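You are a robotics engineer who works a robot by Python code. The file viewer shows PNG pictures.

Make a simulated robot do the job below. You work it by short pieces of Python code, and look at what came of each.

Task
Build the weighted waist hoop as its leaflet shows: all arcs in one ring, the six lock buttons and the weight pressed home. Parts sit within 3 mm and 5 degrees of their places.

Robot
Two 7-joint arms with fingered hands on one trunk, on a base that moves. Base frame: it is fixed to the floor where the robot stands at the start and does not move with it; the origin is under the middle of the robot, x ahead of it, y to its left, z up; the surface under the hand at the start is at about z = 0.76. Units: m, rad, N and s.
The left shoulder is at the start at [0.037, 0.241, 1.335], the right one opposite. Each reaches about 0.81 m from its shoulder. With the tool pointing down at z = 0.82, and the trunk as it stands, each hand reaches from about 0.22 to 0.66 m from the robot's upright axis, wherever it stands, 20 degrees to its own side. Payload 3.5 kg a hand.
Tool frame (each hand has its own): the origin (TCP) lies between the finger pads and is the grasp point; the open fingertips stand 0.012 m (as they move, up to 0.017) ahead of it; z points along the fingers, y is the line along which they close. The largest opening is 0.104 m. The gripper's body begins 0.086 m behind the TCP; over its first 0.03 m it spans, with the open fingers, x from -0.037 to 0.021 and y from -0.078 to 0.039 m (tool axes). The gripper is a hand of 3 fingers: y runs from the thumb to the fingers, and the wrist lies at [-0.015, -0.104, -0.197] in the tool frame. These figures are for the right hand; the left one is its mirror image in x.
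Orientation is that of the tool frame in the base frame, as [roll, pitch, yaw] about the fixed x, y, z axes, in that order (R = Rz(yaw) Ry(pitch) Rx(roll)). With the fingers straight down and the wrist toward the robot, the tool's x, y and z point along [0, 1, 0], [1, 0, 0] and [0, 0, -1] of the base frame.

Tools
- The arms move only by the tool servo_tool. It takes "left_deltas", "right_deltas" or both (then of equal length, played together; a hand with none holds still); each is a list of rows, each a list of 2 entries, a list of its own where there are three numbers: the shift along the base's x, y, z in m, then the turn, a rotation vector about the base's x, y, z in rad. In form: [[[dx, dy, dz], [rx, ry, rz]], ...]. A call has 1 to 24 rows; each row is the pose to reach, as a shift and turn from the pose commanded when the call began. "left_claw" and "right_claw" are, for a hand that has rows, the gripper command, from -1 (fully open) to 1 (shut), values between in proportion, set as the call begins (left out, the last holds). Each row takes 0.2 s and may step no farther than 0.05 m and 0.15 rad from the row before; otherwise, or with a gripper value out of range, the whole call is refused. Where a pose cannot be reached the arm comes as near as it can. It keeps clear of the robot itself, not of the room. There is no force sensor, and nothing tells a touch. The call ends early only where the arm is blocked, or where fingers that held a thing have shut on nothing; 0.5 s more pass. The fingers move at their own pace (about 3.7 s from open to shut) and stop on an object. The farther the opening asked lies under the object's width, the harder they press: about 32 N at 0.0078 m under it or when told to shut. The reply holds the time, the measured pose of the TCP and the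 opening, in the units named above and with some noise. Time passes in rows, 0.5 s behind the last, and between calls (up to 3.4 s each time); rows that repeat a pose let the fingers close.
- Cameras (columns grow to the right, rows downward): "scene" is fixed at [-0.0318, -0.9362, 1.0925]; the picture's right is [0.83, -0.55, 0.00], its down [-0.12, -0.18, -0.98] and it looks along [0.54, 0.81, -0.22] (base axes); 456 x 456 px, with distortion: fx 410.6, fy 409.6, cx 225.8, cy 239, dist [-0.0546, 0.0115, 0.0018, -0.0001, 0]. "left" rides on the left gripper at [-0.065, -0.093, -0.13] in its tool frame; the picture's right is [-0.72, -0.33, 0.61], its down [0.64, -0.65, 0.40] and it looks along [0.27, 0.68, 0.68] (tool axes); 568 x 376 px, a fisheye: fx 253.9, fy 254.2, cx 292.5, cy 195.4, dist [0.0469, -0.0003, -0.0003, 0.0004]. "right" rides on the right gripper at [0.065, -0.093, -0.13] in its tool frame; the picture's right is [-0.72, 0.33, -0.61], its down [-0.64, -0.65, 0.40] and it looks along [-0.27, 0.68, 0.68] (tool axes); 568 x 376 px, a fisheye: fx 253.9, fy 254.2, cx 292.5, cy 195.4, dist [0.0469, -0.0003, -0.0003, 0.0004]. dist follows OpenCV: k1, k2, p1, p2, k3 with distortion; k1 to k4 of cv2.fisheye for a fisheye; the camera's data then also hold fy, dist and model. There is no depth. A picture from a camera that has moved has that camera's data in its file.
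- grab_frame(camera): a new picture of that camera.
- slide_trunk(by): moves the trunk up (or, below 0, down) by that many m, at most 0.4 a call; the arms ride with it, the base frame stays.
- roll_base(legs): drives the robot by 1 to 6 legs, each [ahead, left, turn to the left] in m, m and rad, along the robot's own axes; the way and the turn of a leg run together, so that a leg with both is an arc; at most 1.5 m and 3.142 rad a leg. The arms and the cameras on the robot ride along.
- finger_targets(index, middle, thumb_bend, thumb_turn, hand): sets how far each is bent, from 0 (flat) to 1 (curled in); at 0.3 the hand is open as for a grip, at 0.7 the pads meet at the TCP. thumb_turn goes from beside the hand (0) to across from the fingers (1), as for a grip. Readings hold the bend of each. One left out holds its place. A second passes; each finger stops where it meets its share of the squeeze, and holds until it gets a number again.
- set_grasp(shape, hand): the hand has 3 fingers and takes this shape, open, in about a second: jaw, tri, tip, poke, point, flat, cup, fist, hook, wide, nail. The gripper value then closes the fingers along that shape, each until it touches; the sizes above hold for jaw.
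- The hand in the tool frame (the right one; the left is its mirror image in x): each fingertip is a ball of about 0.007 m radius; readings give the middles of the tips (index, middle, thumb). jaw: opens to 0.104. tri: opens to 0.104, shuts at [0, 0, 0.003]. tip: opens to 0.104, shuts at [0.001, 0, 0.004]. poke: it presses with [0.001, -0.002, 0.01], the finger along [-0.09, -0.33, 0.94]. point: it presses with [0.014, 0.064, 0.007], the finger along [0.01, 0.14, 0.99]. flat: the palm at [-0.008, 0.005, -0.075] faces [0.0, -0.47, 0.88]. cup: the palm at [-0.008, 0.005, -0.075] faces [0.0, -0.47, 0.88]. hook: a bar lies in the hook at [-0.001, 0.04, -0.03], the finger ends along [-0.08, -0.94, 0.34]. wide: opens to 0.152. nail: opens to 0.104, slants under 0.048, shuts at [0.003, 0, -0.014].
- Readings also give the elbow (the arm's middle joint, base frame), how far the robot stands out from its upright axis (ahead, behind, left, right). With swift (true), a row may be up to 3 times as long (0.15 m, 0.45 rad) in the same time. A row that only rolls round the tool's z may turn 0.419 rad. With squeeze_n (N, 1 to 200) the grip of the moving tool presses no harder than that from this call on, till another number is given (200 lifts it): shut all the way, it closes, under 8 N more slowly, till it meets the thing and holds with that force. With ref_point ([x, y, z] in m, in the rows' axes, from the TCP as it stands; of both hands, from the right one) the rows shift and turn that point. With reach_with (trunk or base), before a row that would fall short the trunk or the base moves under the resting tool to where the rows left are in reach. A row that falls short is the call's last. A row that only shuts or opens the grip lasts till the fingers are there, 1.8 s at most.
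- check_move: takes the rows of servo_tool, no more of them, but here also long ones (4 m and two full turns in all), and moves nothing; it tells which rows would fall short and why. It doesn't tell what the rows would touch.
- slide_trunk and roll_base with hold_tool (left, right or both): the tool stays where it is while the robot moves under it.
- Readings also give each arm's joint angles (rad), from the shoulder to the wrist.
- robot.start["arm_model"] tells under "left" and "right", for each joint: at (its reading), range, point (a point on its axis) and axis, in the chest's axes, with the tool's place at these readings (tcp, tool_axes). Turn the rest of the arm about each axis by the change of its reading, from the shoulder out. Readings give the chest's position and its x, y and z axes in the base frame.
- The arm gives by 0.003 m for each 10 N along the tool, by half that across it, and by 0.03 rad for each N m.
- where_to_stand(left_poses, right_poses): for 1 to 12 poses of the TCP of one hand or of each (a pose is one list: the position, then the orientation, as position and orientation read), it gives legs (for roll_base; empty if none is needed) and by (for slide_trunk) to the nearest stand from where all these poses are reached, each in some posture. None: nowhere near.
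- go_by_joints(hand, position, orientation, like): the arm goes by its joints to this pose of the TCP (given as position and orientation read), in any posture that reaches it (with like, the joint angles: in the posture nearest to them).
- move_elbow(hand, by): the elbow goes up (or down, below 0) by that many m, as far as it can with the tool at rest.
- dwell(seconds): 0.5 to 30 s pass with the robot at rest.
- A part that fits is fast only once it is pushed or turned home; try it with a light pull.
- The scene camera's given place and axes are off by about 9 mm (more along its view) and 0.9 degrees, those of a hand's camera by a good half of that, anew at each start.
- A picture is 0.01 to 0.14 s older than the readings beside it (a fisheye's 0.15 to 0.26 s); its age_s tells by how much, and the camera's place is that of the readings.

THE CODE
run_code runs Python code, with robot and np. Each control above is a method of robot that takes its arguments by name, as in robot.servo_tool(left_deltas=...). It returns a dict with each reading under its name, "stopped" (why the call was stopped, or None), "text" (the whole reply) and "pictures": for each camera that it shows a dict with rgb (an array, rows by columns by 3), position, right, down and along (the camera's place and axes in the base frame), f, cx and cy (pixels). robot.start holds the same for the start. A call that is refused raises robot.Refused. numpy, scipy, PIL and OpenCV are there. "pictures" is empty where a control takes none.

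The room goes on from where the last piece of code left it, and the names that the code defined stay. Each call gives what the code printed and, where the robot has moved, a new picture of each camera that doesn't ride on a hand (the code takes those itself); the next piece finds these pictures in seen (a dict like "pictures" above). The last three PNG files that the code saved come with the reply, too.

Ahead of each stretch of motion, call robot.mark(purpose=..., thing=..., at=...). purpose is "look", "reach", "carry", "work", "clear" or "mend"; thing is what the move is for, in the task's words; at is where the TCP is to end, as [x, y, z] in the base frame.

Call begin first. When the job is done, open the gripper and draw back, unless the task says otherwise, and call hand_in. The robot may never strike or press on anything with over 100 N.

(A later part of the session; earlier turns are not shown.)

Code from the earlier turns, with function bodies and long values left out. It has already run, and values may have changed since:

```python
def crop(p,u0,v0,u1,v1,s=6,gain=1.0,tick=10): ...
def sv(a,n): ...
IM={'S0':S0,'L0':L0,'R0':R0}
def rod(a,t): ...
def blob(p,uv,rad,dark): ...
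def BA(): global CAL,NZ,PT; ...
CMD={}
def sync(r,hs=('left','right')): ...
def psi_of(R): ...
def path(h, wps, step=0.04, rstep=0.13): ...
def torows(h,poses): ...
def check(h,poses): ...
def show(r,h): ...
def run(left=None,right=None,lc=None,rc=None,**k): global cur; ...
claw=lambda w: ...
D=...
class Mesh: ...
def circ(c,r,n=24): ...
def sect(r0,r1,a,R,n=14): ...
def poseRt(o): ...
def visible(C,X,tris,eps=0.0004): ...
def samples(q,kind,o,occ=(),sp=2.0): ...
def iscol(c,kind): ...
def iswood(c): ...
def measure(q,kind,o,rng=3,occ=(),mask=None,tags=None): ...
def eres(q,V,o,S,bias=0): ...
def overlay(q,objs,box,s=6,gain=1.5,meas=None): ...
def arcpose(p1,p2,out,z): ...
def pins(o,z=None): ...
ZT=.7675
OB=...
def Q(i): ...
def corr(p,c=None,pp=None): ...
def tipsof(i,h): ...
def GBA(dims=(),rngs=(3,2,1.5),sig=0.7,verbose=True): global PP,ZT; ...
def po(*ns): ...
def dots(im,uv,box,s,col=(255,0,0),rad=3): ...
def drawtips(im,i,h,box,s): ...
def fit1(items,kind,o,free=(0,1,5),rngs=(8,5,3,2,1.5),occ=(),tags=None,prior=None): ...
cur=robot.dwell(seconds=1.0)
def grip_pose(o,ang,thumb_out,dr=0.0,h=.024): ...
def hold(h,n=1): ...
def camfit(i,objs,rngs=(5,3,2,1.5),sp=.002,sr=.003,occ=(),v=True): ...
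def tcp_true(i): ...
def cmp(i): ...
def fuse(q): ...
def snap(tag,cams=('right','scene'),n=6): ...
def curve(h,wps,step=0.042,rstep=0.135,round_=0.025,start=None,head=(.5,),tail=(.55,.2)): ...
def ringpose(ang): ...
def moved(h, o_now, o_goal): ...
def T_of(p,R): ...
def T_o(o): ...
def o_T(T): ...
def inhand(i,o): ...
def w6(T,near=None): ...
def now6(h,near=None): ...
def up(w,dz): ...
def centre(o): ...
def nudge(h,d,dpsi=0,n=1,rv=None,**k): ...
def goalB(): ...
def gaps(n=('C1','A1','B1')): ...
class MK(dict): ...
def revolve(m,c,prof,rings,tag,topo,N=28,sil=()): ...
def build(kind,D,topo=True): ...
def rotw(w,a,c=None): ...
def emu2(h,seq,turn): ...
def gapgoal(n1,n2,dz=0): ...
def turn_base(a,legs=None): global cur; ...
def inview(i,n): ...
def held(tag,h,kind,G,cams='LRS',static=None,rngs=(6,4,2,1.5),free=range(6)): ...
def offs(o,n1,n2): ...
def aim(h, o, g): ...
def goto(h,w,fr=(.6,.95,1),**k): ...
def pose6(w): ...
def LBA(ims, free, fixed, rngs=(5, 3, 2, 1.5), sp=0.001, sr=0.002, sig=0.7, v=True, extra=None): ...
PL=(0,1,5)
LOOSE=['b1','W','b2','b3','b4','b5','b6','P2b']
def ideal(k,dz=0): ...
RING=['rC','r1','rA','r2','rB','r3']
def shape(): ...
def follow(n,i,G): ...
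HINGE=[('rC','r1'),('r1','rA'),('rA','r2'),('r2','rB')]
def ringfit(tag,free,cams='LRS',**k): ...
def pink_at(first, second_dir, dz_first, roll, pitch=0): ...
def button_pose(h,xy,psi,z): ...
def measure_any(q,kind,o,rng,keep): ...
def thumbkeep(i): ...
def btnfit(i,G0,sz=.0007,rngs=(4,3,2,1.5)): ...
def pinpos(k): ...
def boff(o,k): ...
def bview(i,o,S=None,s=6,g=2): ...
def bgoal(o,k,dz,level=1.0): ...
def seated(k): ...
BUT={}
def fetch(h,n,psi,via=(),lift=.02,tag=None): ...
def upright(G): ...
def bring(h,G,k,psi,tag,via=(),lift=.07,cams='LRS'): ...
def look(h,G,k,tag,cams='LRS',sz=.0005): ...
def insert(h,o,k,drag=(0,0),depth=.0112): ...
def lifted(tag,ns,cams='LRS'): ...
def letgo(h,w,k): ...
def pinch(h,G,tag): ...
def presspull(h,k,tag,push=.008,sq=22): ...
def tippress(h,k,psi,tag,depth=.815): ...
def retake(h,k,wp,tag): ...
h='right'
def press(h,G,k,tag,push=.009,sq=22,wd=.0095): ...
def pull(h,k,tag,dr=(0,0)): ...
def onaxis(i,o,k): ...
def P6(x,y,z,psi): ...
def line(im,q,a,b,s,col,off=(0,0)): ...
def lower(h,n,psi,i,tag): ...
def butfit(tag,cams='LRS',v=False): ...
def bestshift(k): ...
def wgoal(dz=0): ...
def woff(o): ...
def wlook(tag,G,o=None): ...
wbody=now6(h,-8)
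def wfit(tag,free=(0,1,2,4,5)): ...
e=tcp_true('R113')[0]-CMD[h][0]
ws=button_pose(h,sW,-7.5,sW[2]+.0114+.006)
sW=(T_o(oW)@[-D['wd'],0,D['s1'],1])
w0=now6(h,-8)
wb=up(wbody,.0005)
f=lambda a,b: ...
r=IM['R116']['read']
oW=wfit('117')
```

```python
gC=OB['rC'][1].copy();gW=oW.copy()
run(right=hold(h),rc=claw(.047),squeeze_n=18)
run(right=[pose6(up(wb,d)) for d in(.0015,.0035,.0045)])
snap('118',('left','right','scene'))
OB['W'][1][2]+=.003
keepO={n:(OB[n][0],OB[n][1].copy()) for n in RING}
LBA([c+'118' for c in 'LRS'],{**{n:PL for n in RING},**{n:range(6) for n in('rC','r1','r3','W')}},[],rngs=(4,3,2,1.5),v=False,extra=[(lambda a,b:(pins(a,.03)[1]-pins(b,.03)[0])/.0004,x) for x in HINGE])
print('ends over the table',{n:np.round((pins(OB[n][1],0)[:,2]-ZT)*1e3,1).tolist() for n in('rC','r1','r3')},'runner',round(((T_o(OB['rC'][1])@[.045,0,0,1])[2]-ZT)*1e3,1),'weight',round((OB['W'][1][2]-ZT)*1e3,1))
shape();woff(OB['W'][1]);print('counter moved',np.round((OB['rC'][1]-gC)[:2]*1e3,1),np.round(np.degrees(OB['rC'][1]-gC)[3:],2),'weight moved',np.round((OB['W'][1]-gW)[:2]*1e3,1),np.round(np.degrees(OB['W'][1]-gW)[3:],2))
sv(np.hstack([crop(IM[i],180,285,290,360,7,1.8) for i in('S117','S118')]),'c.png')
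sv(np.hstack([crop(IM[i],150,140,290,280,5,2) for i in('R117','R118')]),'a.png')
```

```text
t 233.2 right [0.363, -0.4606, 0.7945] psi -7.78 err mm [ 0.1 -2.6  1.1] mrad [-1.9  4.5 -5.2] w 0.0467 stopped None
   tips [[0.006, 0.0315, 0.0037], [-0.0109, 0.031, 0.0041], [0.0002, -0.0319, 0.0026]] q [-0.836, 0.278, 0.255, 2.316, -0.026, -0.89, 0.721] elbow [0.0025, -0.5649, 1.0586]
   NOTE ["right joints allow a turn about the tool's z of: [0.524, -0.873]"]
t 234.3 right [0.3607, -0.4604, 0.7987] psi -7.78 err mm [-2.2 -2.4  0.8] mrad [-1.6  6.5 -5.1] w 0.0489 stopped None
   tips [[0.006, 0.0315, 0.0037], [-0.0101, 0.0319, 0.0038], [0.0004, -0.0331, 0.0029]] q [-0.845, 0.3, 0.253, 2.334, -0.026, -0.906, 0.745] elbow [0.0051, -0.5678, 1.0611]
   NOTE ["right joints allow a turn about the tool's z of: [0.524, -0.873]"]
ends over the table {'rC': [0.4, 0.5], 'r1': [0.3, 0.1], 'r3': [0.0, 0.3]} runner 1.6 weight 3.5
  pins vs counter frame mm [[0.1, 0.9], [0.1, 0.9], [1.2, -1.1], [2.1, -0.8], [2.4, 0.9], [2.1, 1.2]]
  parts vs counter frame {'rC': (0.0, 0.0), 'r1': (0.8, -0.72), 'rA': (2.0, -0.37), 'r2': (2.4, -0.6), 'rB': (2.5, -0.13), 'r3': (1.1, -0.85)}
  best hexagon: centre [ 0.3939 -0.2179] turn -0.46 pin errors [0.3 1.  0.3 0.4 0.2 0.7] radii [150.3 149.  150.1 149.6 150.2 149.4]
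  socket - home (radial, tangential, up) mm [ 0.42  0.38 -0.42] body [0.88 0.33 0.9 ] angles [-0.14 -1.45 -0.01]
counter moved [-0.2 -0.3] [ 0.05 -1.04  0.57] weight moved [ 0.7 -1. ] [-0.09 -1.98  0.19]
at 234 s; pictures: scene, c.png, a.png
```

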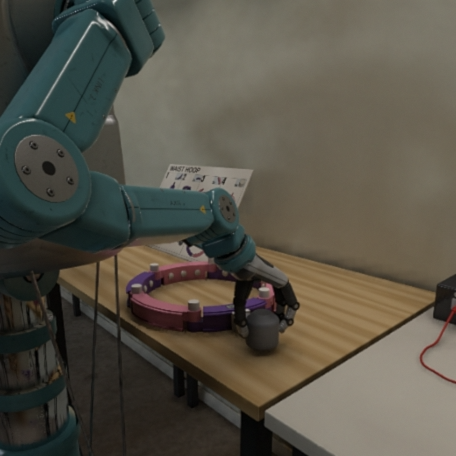

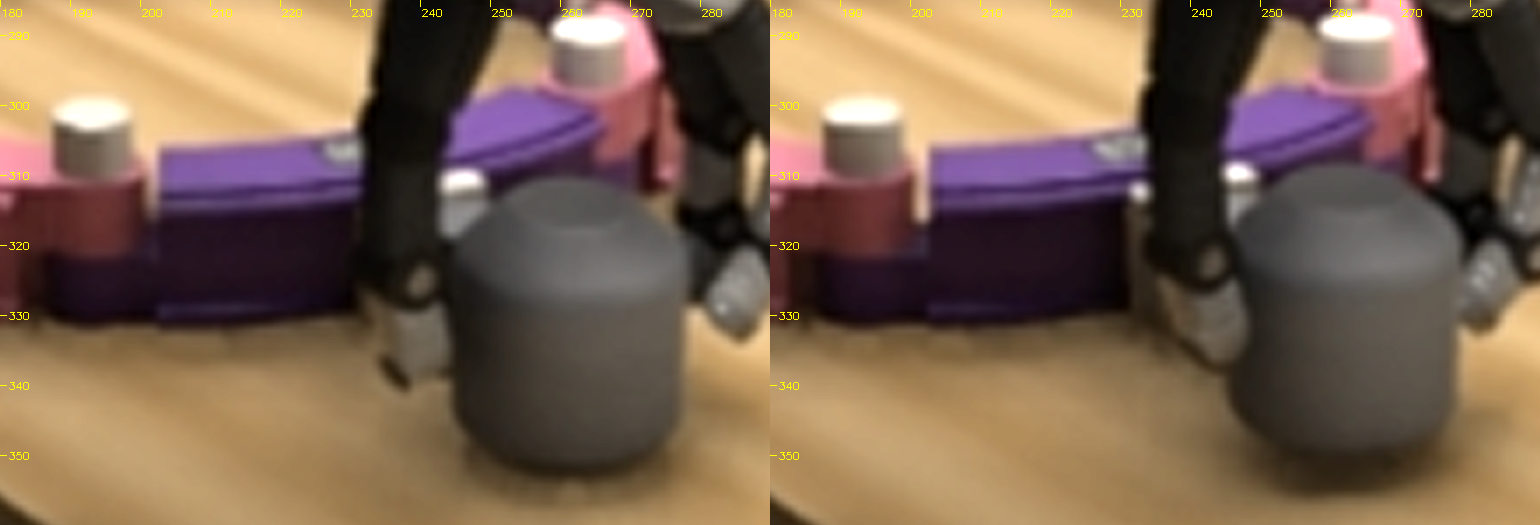

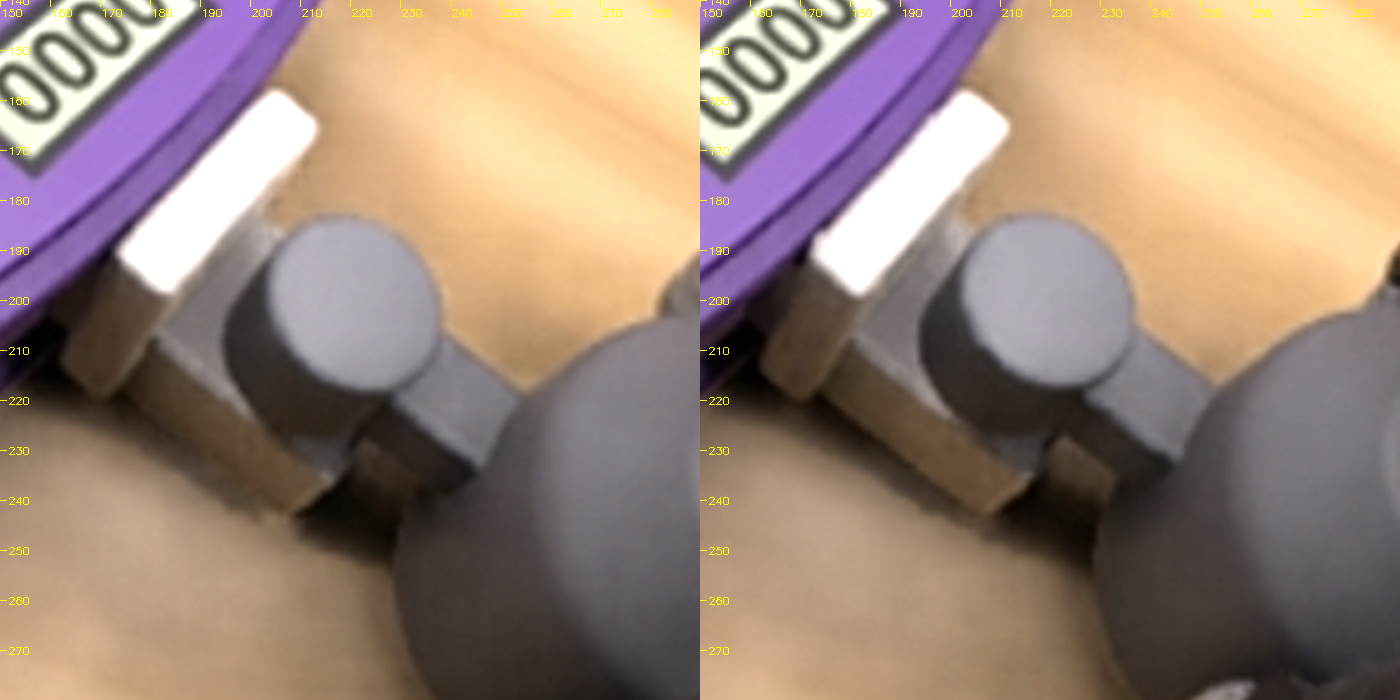

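```python
for n in('rC','r1','r3'): OB[n][1][2:5]=[ZT,0,0]
dr=np.array([-.0007,.0003,0,-.5,0,0])
run(right=[pose6(up(wb,.003)+dr*.8),pose6(up(wb,.0005)+dr),pose6(up(wb,-.0003)+dr)])
snap('119',('left','right','scene'));OB['W']=('weight',wgoal(.0005));oW=wfit('119')
print('counter moved',np.round((OB['rC'][1]-gC)[:2]*1e3,1),np.round(np.degrees(OB['rC'][1]-gC)[3:],2))
```

```text
t 235.5 right [0.3616, -0.4597, 0.794] psi -7.78 err mm [-0.6 -2.   0.9] mrad [-1.9  4.5  3.6] w 0.0487 stopped None
   tips [[0.006, 0.0315, 0.0037], [-0.0101, 0.0319, 0.0038], [0.0004, -0.0331, 0.0029]] q [-0.841, 0.29, 0.246, 2.323, -0.038, -0.895, 0.745] elbow [0.0057, -0.5662, 1.0553]
   NOTE ["right joints allow a turn about the tool's z of: [0.524, -0.873]"]
  pins vs counter frame mm [[0.0, 0.0], [0.0, 0.0], [1.8, -2.5], [3.0, -2.0], [3.3, 0.0], [2.6, 0.6]]
  parts vs counter frame {'rC': (0.0, 0.0), 'r1': (2.0, -1.04), 'rA': (3.4, -0.49), 'r2': (3.6, -0.69), 'rB': (3.1, -0.35), 'r3': (1.5, -1.0)}
  best hexagon: centre [ 0.3938 -0.2179] turn -0.63 pin errors [0.6 1.3 0.3 0.3 0.1 0.7] radii [150.6 148.7 150.3 149.7 150.  149.4]
   R119 true-read [-0.5  0.   0.5] [ 0.5 -0.7 -0.3] true-cmd [-1.  -2.   1.4] [-1.4  3.7  3.3]
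  socket - home (radial, tangential, up) mm [ 0.08  0.03 -0.06] body [0.34 0.32 0.66] angles [ 0.   -0.79  0.32]
counter moved [-0.6  0.7] [0.   0.   0.66]
at 235 s; pictures: scene, a.png, b.png
```

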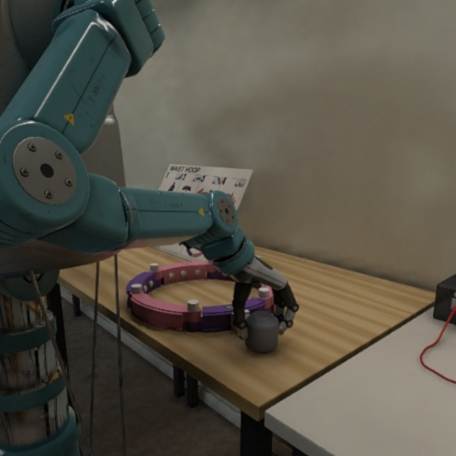

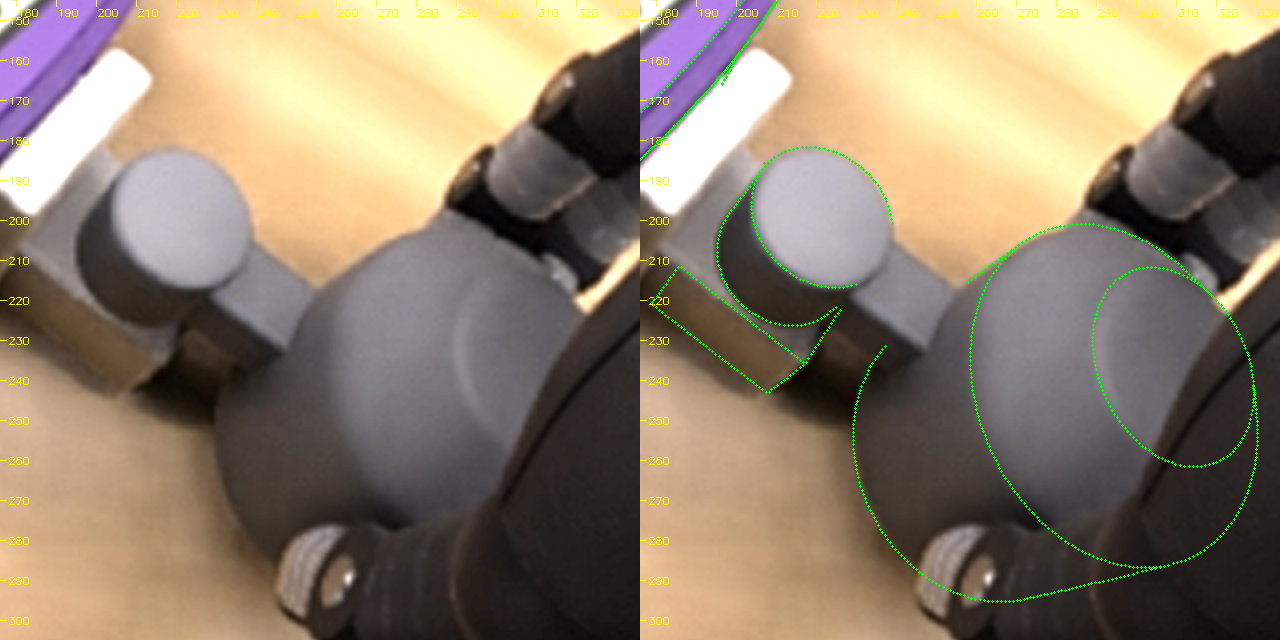

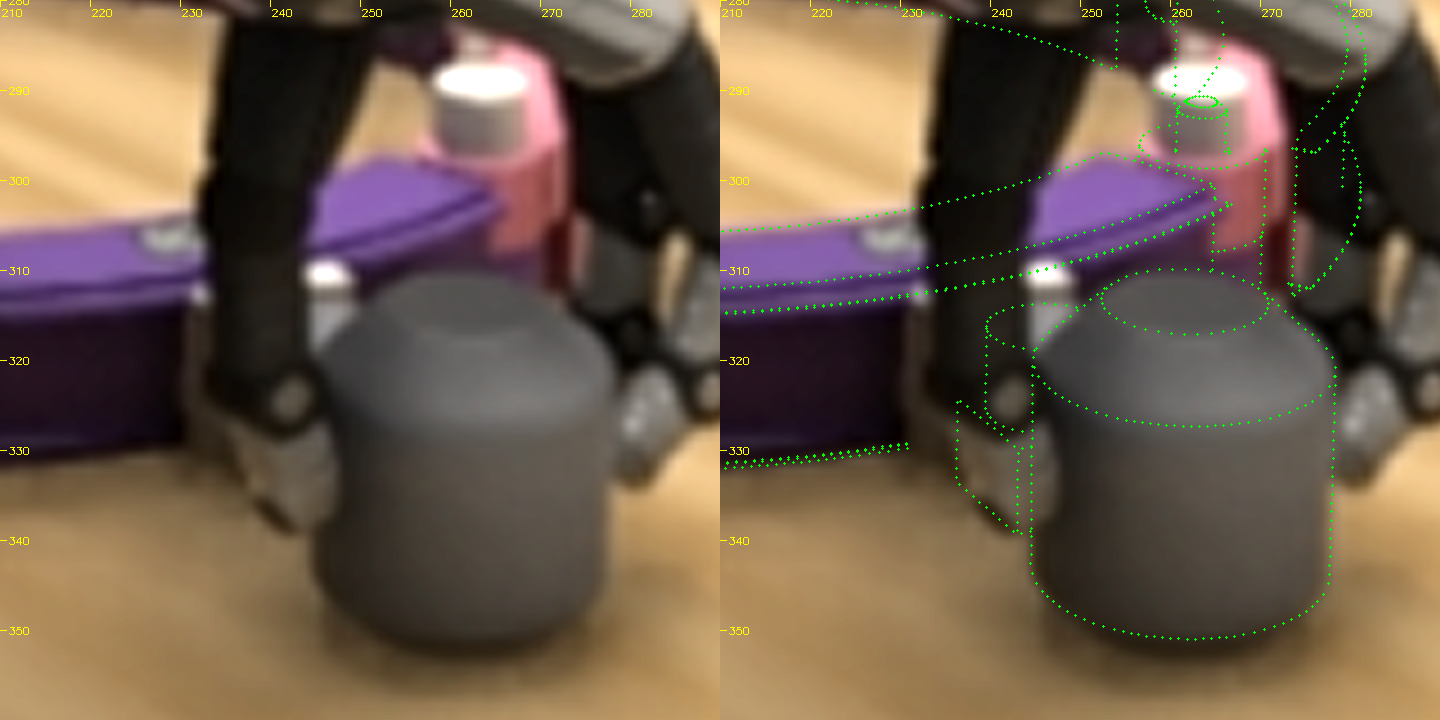

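```python
nudge(h,[-.7,-.6,.5],dpsi=-.8,n=2)
snap('120',('left','right','scene'));oW=wfit('120')
print('counter moved',np.round((OB['rC'][1]-gC)[:2]*1e3,1),np.round(np.degrees(OB['rC'][1]-gC)[3:],2))
```

```text
t 236.4 right [0.3597, -0.4603, 0.7944] psi -8.75 err mm [-1.8 -2.   0.8] mrad [2.2 3.9 0.5] w 0.0482 stopped None
   tips [[0.006, 0.0315, 0.0037], [-0.0111, 0.0307, 0.0046], [0.0004, -0.0331, 0.0029]] q [-0.841, 0.279, 0.246, 2.327, -0.045, -0.901, 0.75] elbow [0.0013, -0.5627, 1.0606]
   NOTE ["right joints allow a turn about the tool's z of: [0.524, -0.873]"]
  pins vs counter frame mm [[0.0, 0.0], [0.0, 0.0], [0.7, -0.8], [0.3, -0.9], [0.3, -0.3], [0.4, -0.4]]
  parts vs counter frame {'rC': (0.0, 0.0), 'r1': (0.5, -0.53), 'rA': (0.9, 0.16), 'r2': (0.9, -0.17), 'rB': (0.5, 0.06), 'r3': (0.4, -0.09)}
  best hexagon: centre [ 0.3938 -0.2179] turn -0.08 pin errors [0.3 0.5 0.4 0.4 0.2 0.3] radii [149.9 149.5 150.4 149.6 150.1 149.8]
   R120 true-read [ 0.3  0.6 -0.1] [-1.4 -0.1  1.7] true-cmd [-1.5 -1.4  0.7] [0.8 3.8 2.2]
  socket - home (radial, tangential, up) mm [ 0.1   0.03 -0.22] body [0.37 0.16 0.54] angles [-0.   -0.84  0.14]
counter moved [-0.6  0.6] [0.   0.   0.04]
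at 236 s; pictures: scene, a.png, b.png
```

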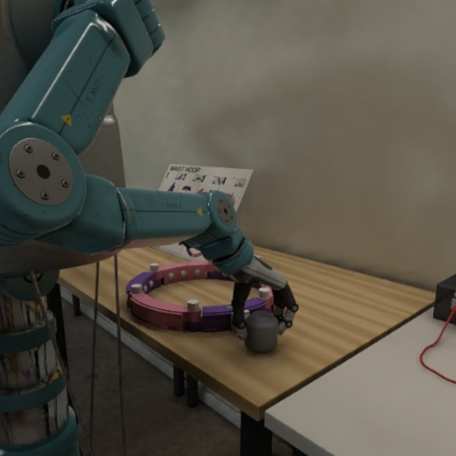

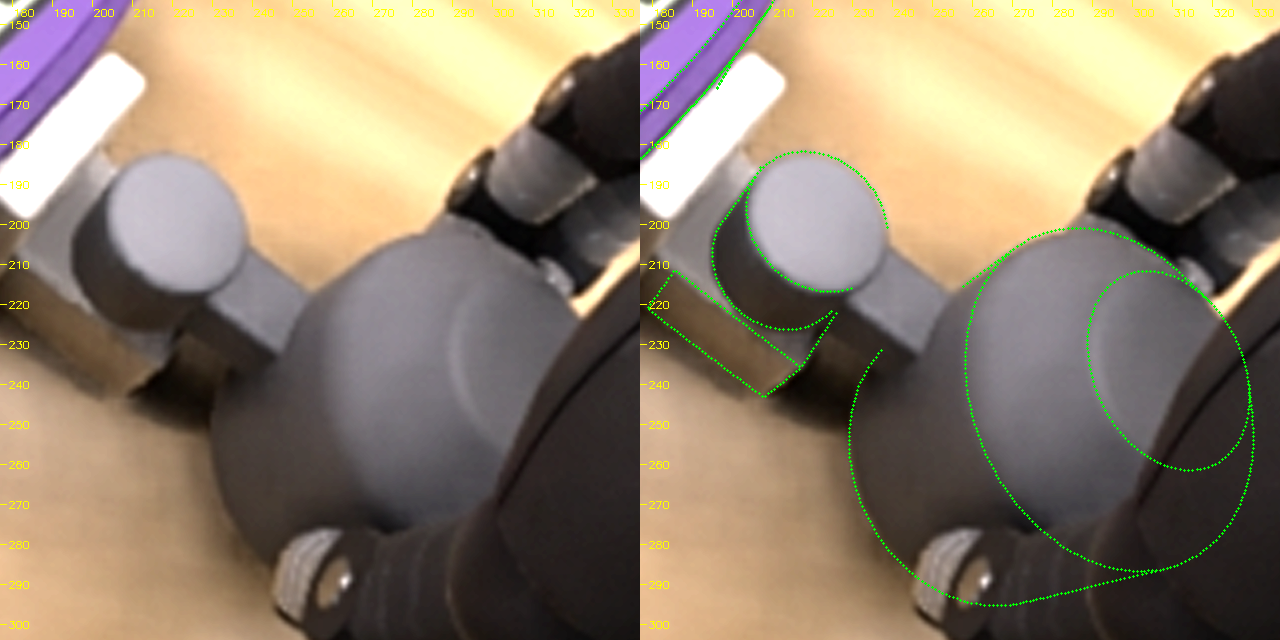

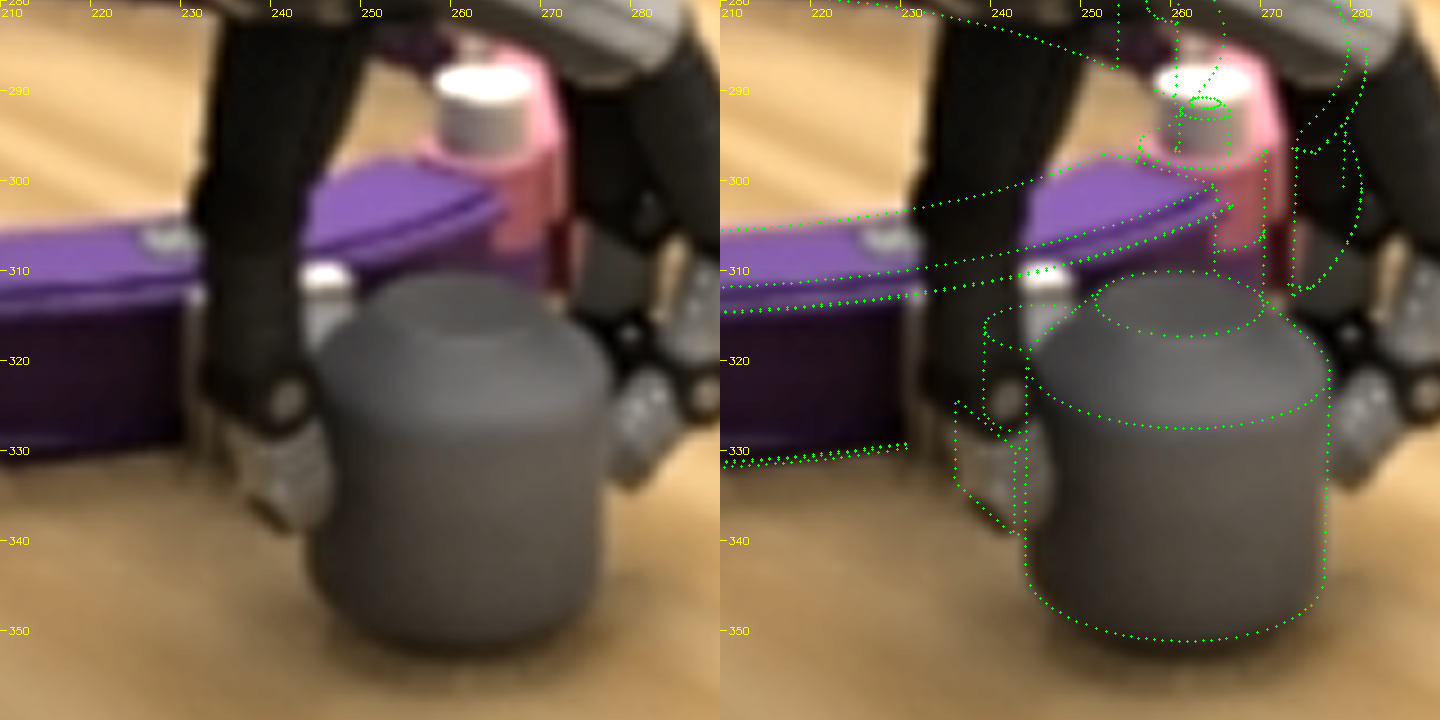

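```python
w0=now6(h,-8);we=np.array([.45,-.53,.90,65,0,0])
robot.mark(purpose='clear',thing='weight',at=list(map(float,we[:3])))
run(right=hold(h),rc=claw(.076))
snap('121',('left','right','scene'));oW=wfit('121')
PR=curve(h,[w0+[0,-.06,.045,3,0,0],we],round_=[.025])
print(np.round([np.r_[p,psi_of(R)] for p,R in PR],3),check(h,PR))
```

```text
t 237.8 right [0.3612, -0.4597, 0.795] psi -8.75 err mm [-0.3 -1.4  1.4] mrad [0.2 4.2 0.5] w 0.0769 stopped None
   tips [[0.0058, 0.0454, 0.0037], [-0.0112, 0.045, 0.0049], [-0.0001, -0.0466, 0.0029]] q [-0.841, 0.279, 0.248, 2.328, -0.045, -0.902, 0.75] elbow [0.0013, -0.5627, 1.0606]
   NOTE ["right joints allow a turn about the tool's z of: [0.524, -0.873]"]
  pins vs counter frame mm [[0.0, 0.0], [0.0, 0.0], [0.5, -0.7], [0.1, -0.8], [0.2, -0.4], [0.4, -0.5]]
  parts vs counter frame {'rC': (0.0, 0.0), 'r1': (0.4, -0.46), 'rA': (0.8, 0.13), 'r2': (0.8, -0.1), 'rB': (0.5, 0.07), 'r3': (0.4, -0.04)}
  best hexagon: centre [ 0.3939 -0.2178] turn -0.06 pin errors [0.3 0.5 0.3 0.4 0.1 0.3] radii [149.8 149.6 150.3 149.6 150.  149.8]
   R121 true-read [-1.2 -0.1  0.1] [-0.6 -0.3  2. ] true-cmd [-1.5 -1.5  1.5] [-0.4  3.9  2.5]
  socket - home (radial, tangential, up) mm [ 0.11  0.02 -0.25] body [0.34 0.3  0.4 ] angles [ 0.   -0.71  0.32]
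[[ 0.361 -0.474  0.806 -7.984]
 [ 0.362 -0.506  0.83  -6.162]
 [ 0.37  -0.519  0.844  0.68 ]
 [ 0.379 -0.521  0.851  8.031]
 [ 0.388 -0.522  0.857 15.381]
 [ 0.397 -0.523  0.863 22.732]
 [ 0.406 -0.524  0.87  30.083]
 [ 0.416 -0.525  0.876 37.434]
 [ 0.425 -0.527  0.882 44.785]
 [ 0.434 -0.528  0.889 52.136]
 [ 0.443 -0.529  0.895 59.487]
 [ 0.448 -0.53   0.899 63.53 ]
 [ 0.45  -0.53   0.9   65.   ]] every row is in reach
at 238 s; pictures: scene, a.png, b.png
```

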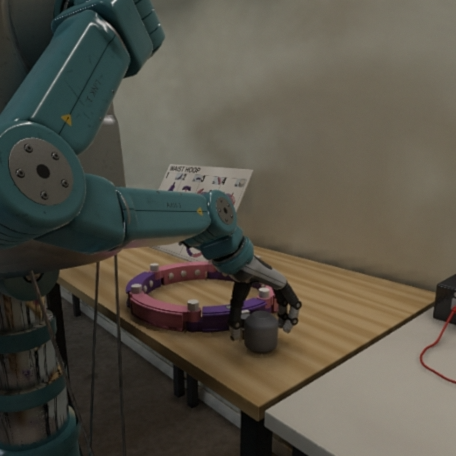

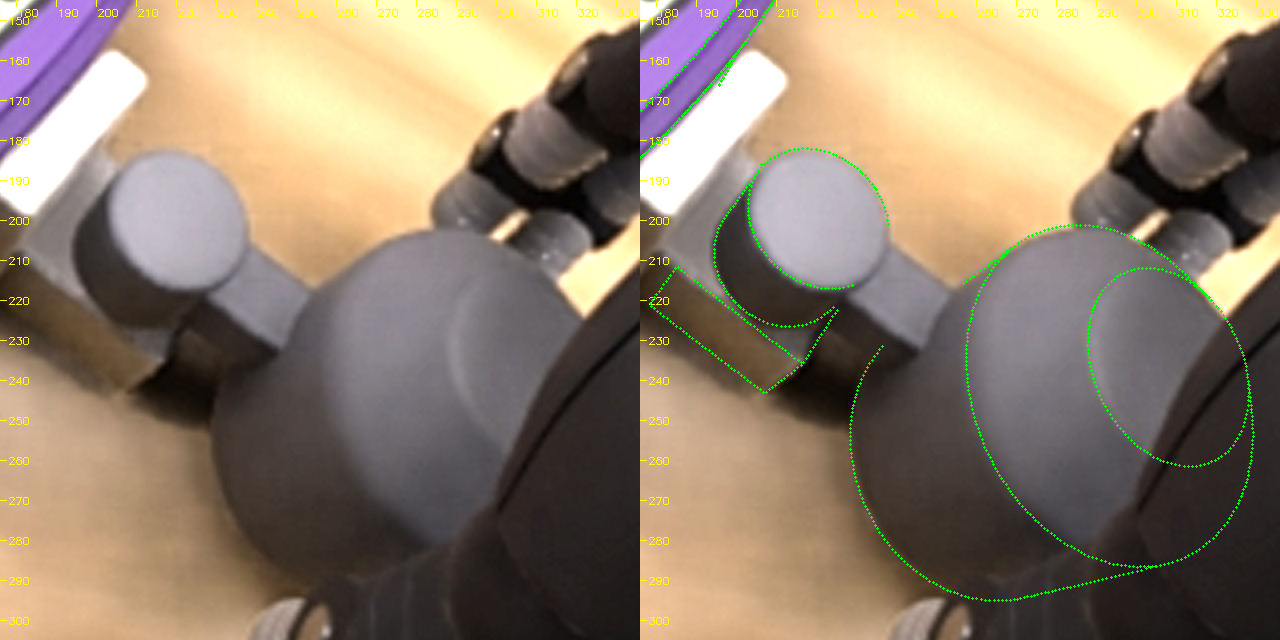

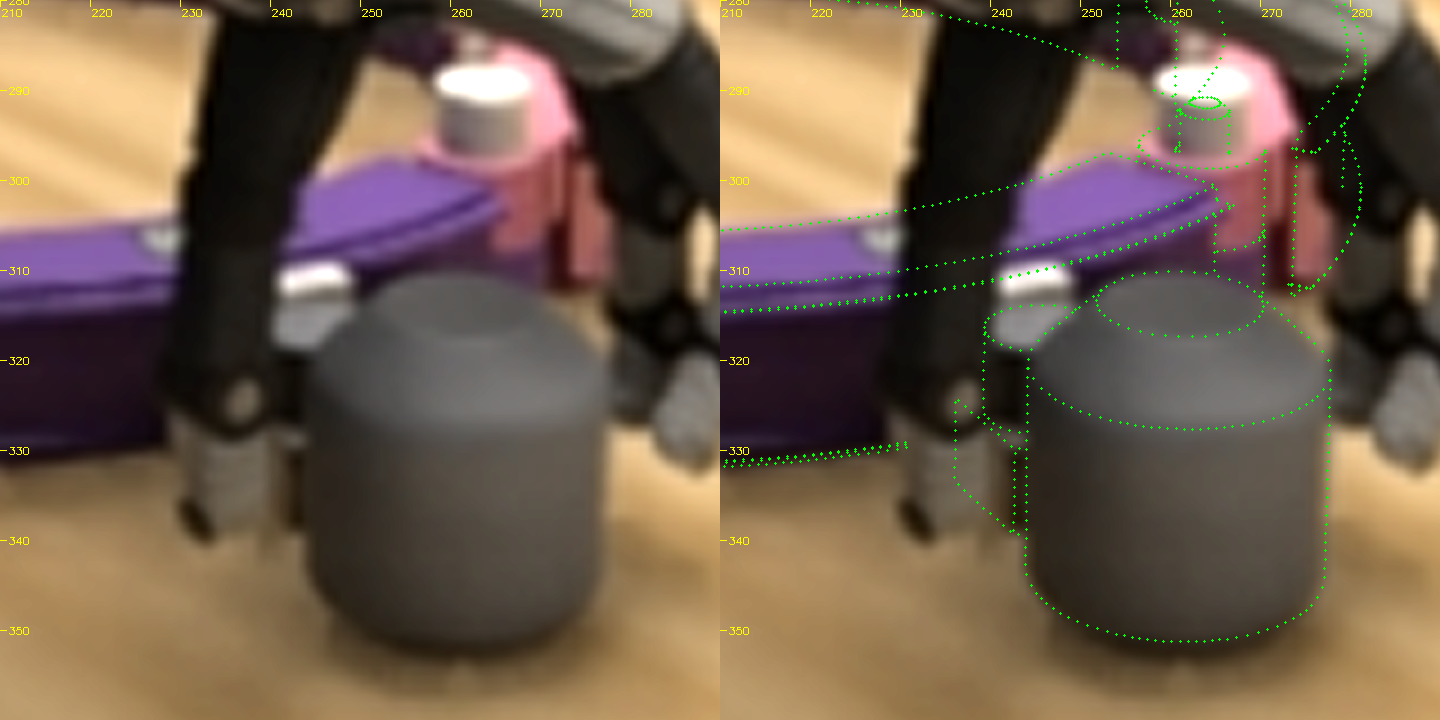

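```python
run(right=PR,left=hold('left'),rc=-1,lc=-1)
snap('122',('left','right','scene'))
for n,k in BUT.items(): OB[n]=('button',seated(k))
LOOSE[:]=['W'];butfit('122');LOOSE[:]=[]
oW=wfit('122')
keepO={n:(OB[n][0],OB[n][1].copy()) for n in RING}
LBA([c+'122' for c in 'LRS'],{n:range(6) for n in RING},['W']+list(BUT),rngs=(2,1.5),v=False,extra=[(lambda a,b:(pins(a,.03)[1]-pins(b,.03)[0])[:2]/.0004,x) for x in HINGE])
print({n:(np.round((pins(OB[n][1],0)[:,2]-ZT)*1e3,1).tolist(),np.round(np.degrees(OB[n][1][3:5]),1).tolist()) for n in RING});OB.update(keepO)
sv(np.vstack([crop(IM['L122'],0,0,568,376,2,1.5,tick=0),crop(IM['R122'],0,0,568,376,2,1.5,tick=0)]),'a.png')
sv(np.vstack([crop(IM['S0'],100,140,456,456,3,1.6,tick=0),crop(IM['S122'],100,140,456,456,3,1.6,tick=0)]),'b.png')
```

```text
t 240.9 left [0.2748, 0.1032, 0.8747] psi -45.02 err mm [-0.2  2.3 -0.8] mrad [ 4.  -0.3  2. ] w 0.0964 stopped None
   tips [[-0.0062, 0.0571, 0.0033], [0.0114, 0.0587, 0.0047], [0.0001, -0.0586, 0.0021]] q [1.168, 1.117, -1.679, 2.142, 1.141, -0.599, -0.117] elbow [-0.0012, 0.3375, 1.1762]
t 240.9 right [0.4484, -0.5309, 0.9031] psi 65.04 err mm [-1.6 -0.9  3.1] mrad [-2.8  2.4  0.7] w 0.0973 stopped None
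   tips [[0.0055, 0.058, 0.0033], [-0.0102, 0.0584, 0.0043], [0.0002, -0.0594, 0.0017]] q [-0.843, 0.888, 0.808, 1.927, 1.672, -1.115, -1.038] elbow [0.1461, -0.6718, 1.135]
   NOTE ["left joints allow a turn about the tool's z of: [3.665, -1.745]", "right joints allow a turn about the tool's z of: [5.76, -2.793]"]
  pins vs counter frame mm [[0.0, 0.0], [0.0, 0.0], [0.0, -0.6], [0.0, -0.6], [0.1, -0.5], [0.5, -0.9]]
  parts vs counter frame {'rC': (0.0, 0.0), 'r1': (0.3, -0.16), 'rA': (0.6, 0.0), 'r2': (0.8, 0.04), 'rB': (0.8, 0.22), 'r3': (0.5, -0.11)}
  best hexagon: centre [ 0.3937 -0.2175] turn -0.00 pin errors [0.4 0.4 0.2 0.2 0.1 0.6] radii [149.7 149.6 149.9 149.8 149.9 149.5]
  buttons: base over the arc mm {'k5': 0.49, 'k4': 0.45, 'k3': 0.45, 'k0': 0.53, 'k1': 0.57, 'k2': 0.46}
  pins vs counter frame mm [[0.0, 0.0], [0.0, 0.0], [0.1, -0.4], [-0.0, -0.5], [0.2, -0.4], [0.5, -0.7]]
  parts vs counter frame {'rC': (0.0, 0.0), 'r1': (0.2, -0.15), 'rA': (0.4, 0.05), 'r2': (0.7, 0.03), 'rB': (0.7, 0.14), 'r3': (0.5, -0.12)}
  best hexagon: centre [ 0.3937 -0.2175] turn -0.01 pin errors [0.3 0.4 0.1 0.2 0.1 0.5] radii [149.8 149.6 150.  149.8 149.9 149.6]
   R122 true-read [ 0.5 -0.6 -0. ] [ 1.3 -0.5 -0.6] true-cmd [-1.1 -1.5  3.1] [-1.6  1.9  0.2]
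  socket - home (radial, tangential, up) mm [ 0.08 -0.01 -0.2 ] body [ 0.14  0.75 -0.03] angles [ 0.   -0.19  0.83]
{'rC': ([-0.2, -0.3], [-0.0, -0.3]), 'r1': ([-0.4, -0.1], [0.1, -0.8]), 'rA': ([-0.4, -0.1], [0.1, -0.4]), 'r2': ([0.0, -0.2], [-0.1, -0.1]), 'rB': ([-0.4, -0.2], [0.1, -0.4]), 'r3': ([0.0, -0.4], [-0.2, -0.8])}
at 253 s; pictures: scene, a.png, b.png
```

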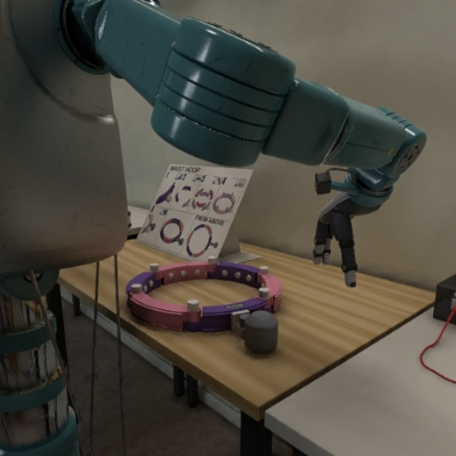

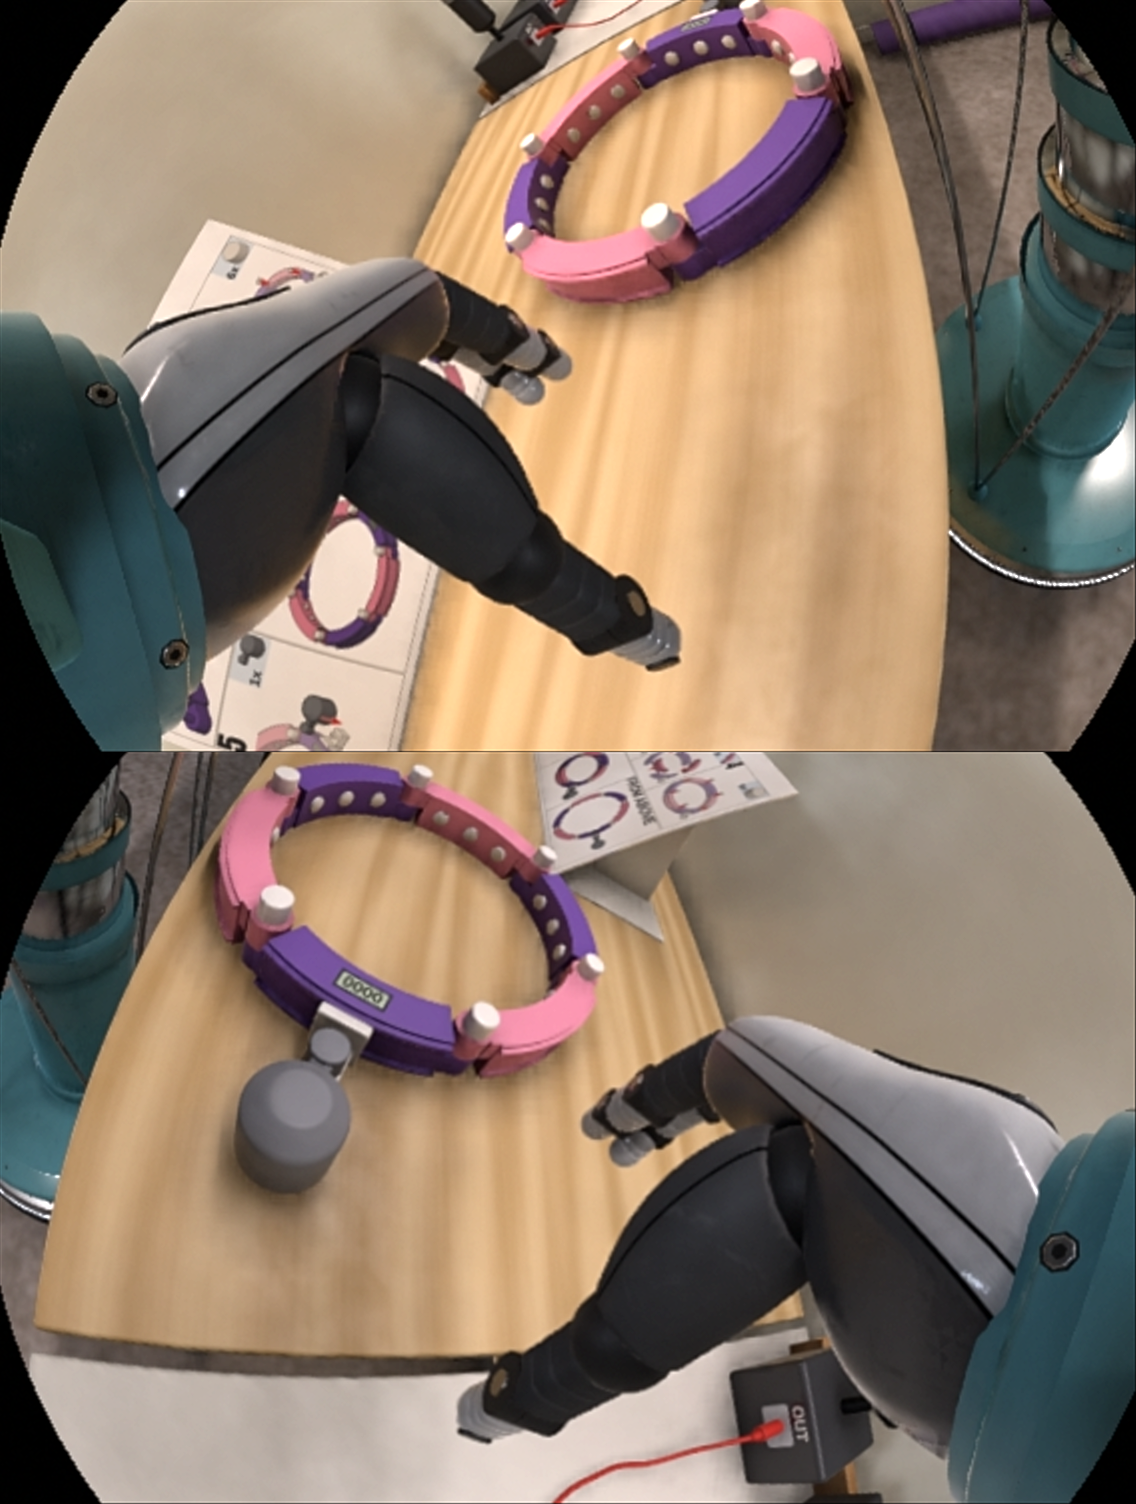

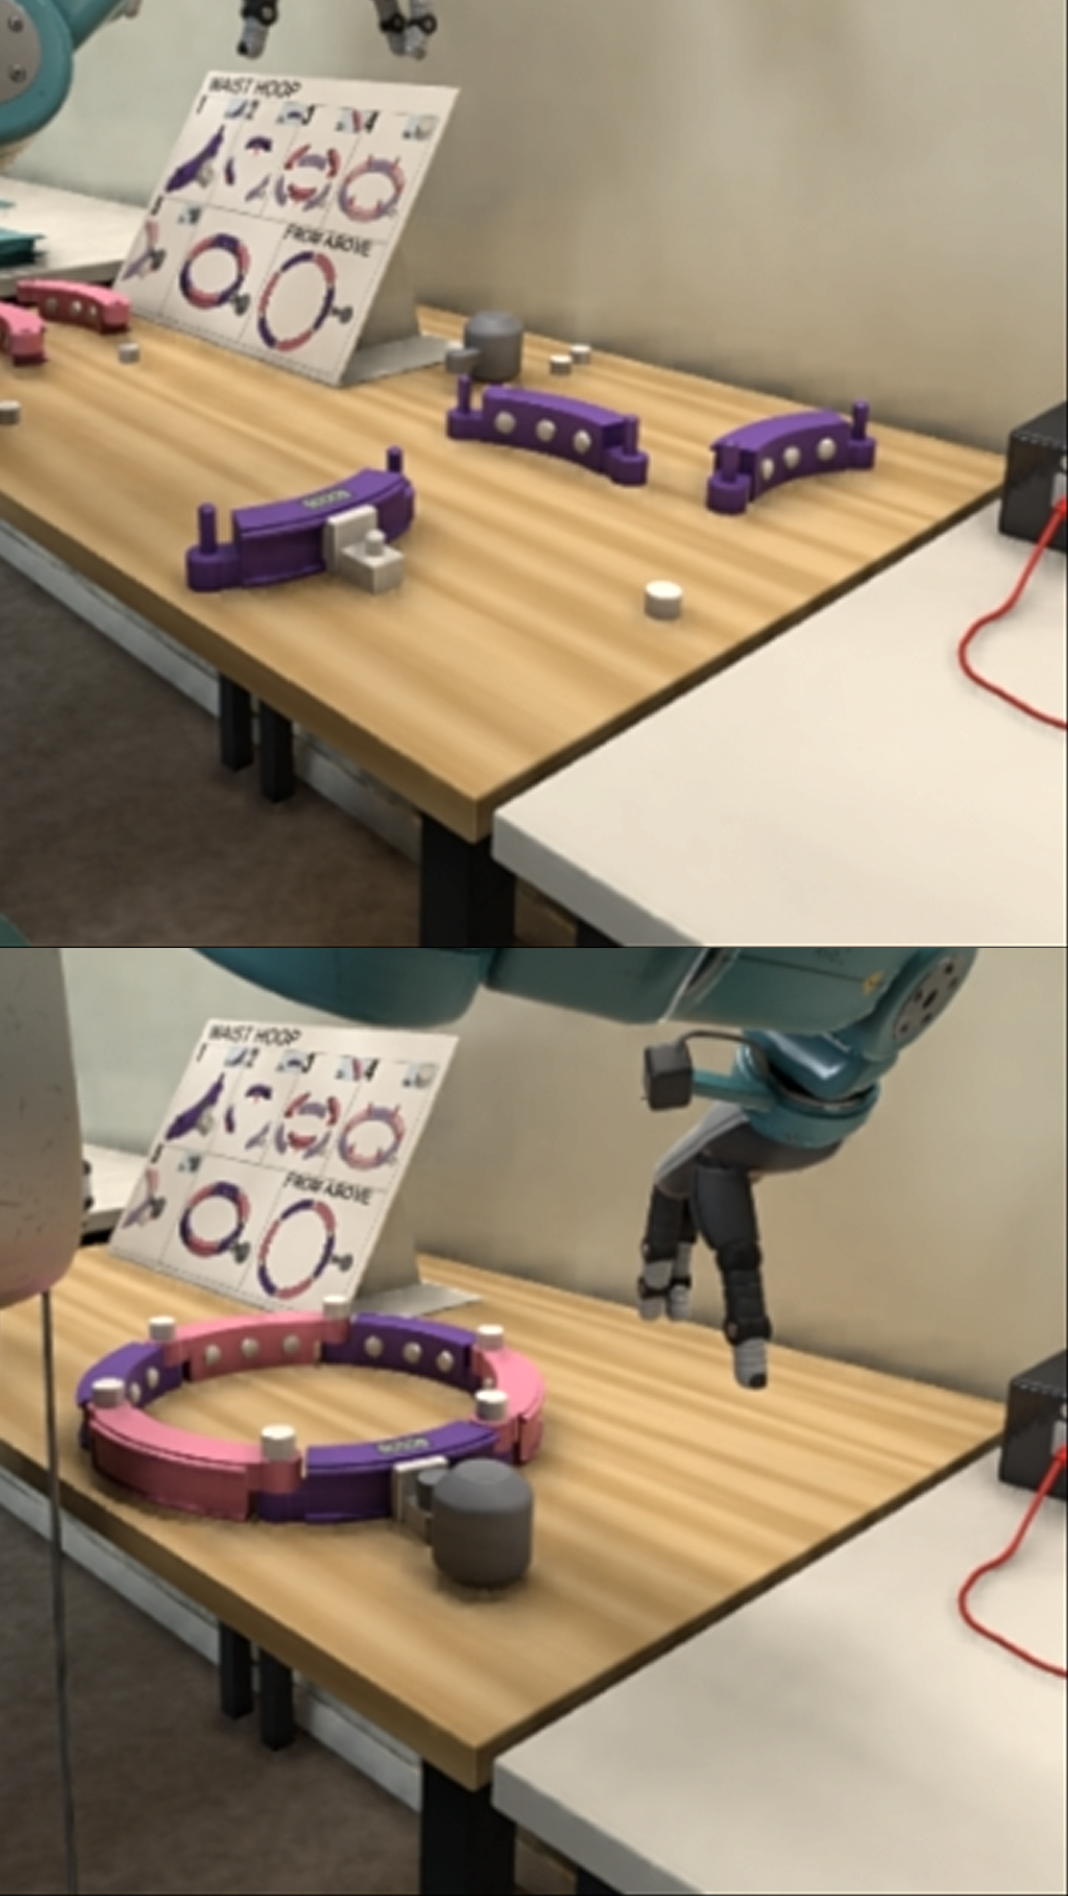

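```python
before={n:OB[n][1].copy() for n in RING+list(BUT)+['W']}
snap('123',('left','right','scene'))
LOOSE[:]=['W'];butfit('123');LOOSE[:]=[]
oW=wfit('123')
print({n:round(float(np.linalg.norm((OB[n][1]-v)[:3])*1e3),2) for n,v in before.items()})
r=IM['R123']['read'];print(r['t'],r['left_width'],r['right_width'],r['left_position'],r['right_position'])
sv(crop(IM['R123'],90,0,330,240,4,1.5,tick=0),'a.png')
```

```text
pins vs counter frame mm [[0.0, 0.0], [0.0, 0.0], [-0.0, -0.5], [-0.1, -0.5], [-0.0, -0.5], [0.5, -0.9]]
  parts vs counter frame {'rC': (0.0, 0.0), 'r1': (0.3, -0.13), 'rA': (0.5, 0.01), 'r2': (0.8, 0.05), 'rB': (0.8, 0.25), 'r3': (0.6, -0.08)}
  best hexagon: centre [ 0.3937 -0.2175] turn 0.02 pin errors [0.4 0.4 0.2 0.2 0.1 0.6] radii [149.7 149.6 149.9 149.8 149.9 149.5]
  buttons: base over the arc mm {'k5': 0.47, 'k4': 0.44, 'k3': 0.42, 'k0': 0.48, 'k1': 0.55, 'k2': 0.48}
  pins vs counter frame mm [[0.0, 0.0], [0.0, 0.0], [0.1, -0.4], [-0.1, -0.5], [0.1, -0.5], [0.4, -0.7]]
  parts vs counter frame {'rC': (0.0, 0.0), 'r1': (0.2, -0.14), 'rA': (0.4, 0.06), 'r2': (0.7, 0.04), 'rB': (0.7, 0.15), 'r3': (0.5, -0.1)}
  best hexagon: centre [ 0.3937 -0.2175] turn 0.00 pin errors [0.4 0.4 0.1 0.2 0.1 0.5] radii [149.8 149.6 150.  149.8 149.9 149.6]
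   R123 true-read [ 0.5 -0.6 -0. ] [ 1.3 -0.5 -0.6] true-cmd [-1.1 -1.5  3.1] [-1.5  1.9  0.2]
  socket - home (radial, tangential, up) mm [ 0.08 -0.01 -0.14] body [ 0.11  0.8  -0.04] angles [ 0.   -0.11  0.89]
{'rC': 0.03, 'r1': 0.05, 'rA': 0.03, 'r2': 0.0, 'rB': 0.01, 'r3': 0.04, 'k5': 0.06, 'k4': 0.01, 'k3': 0.04, 'k0': 0.1, 'k1': 0.09, 'k2': 0.03, 'W': 0.04}
240.9 0.0964 0.0973 [0.2748, 0.1032, 0.8747] [0.4484, -0.5309, 0.9031]
at 266 s; pictures: b.png, a.png
```

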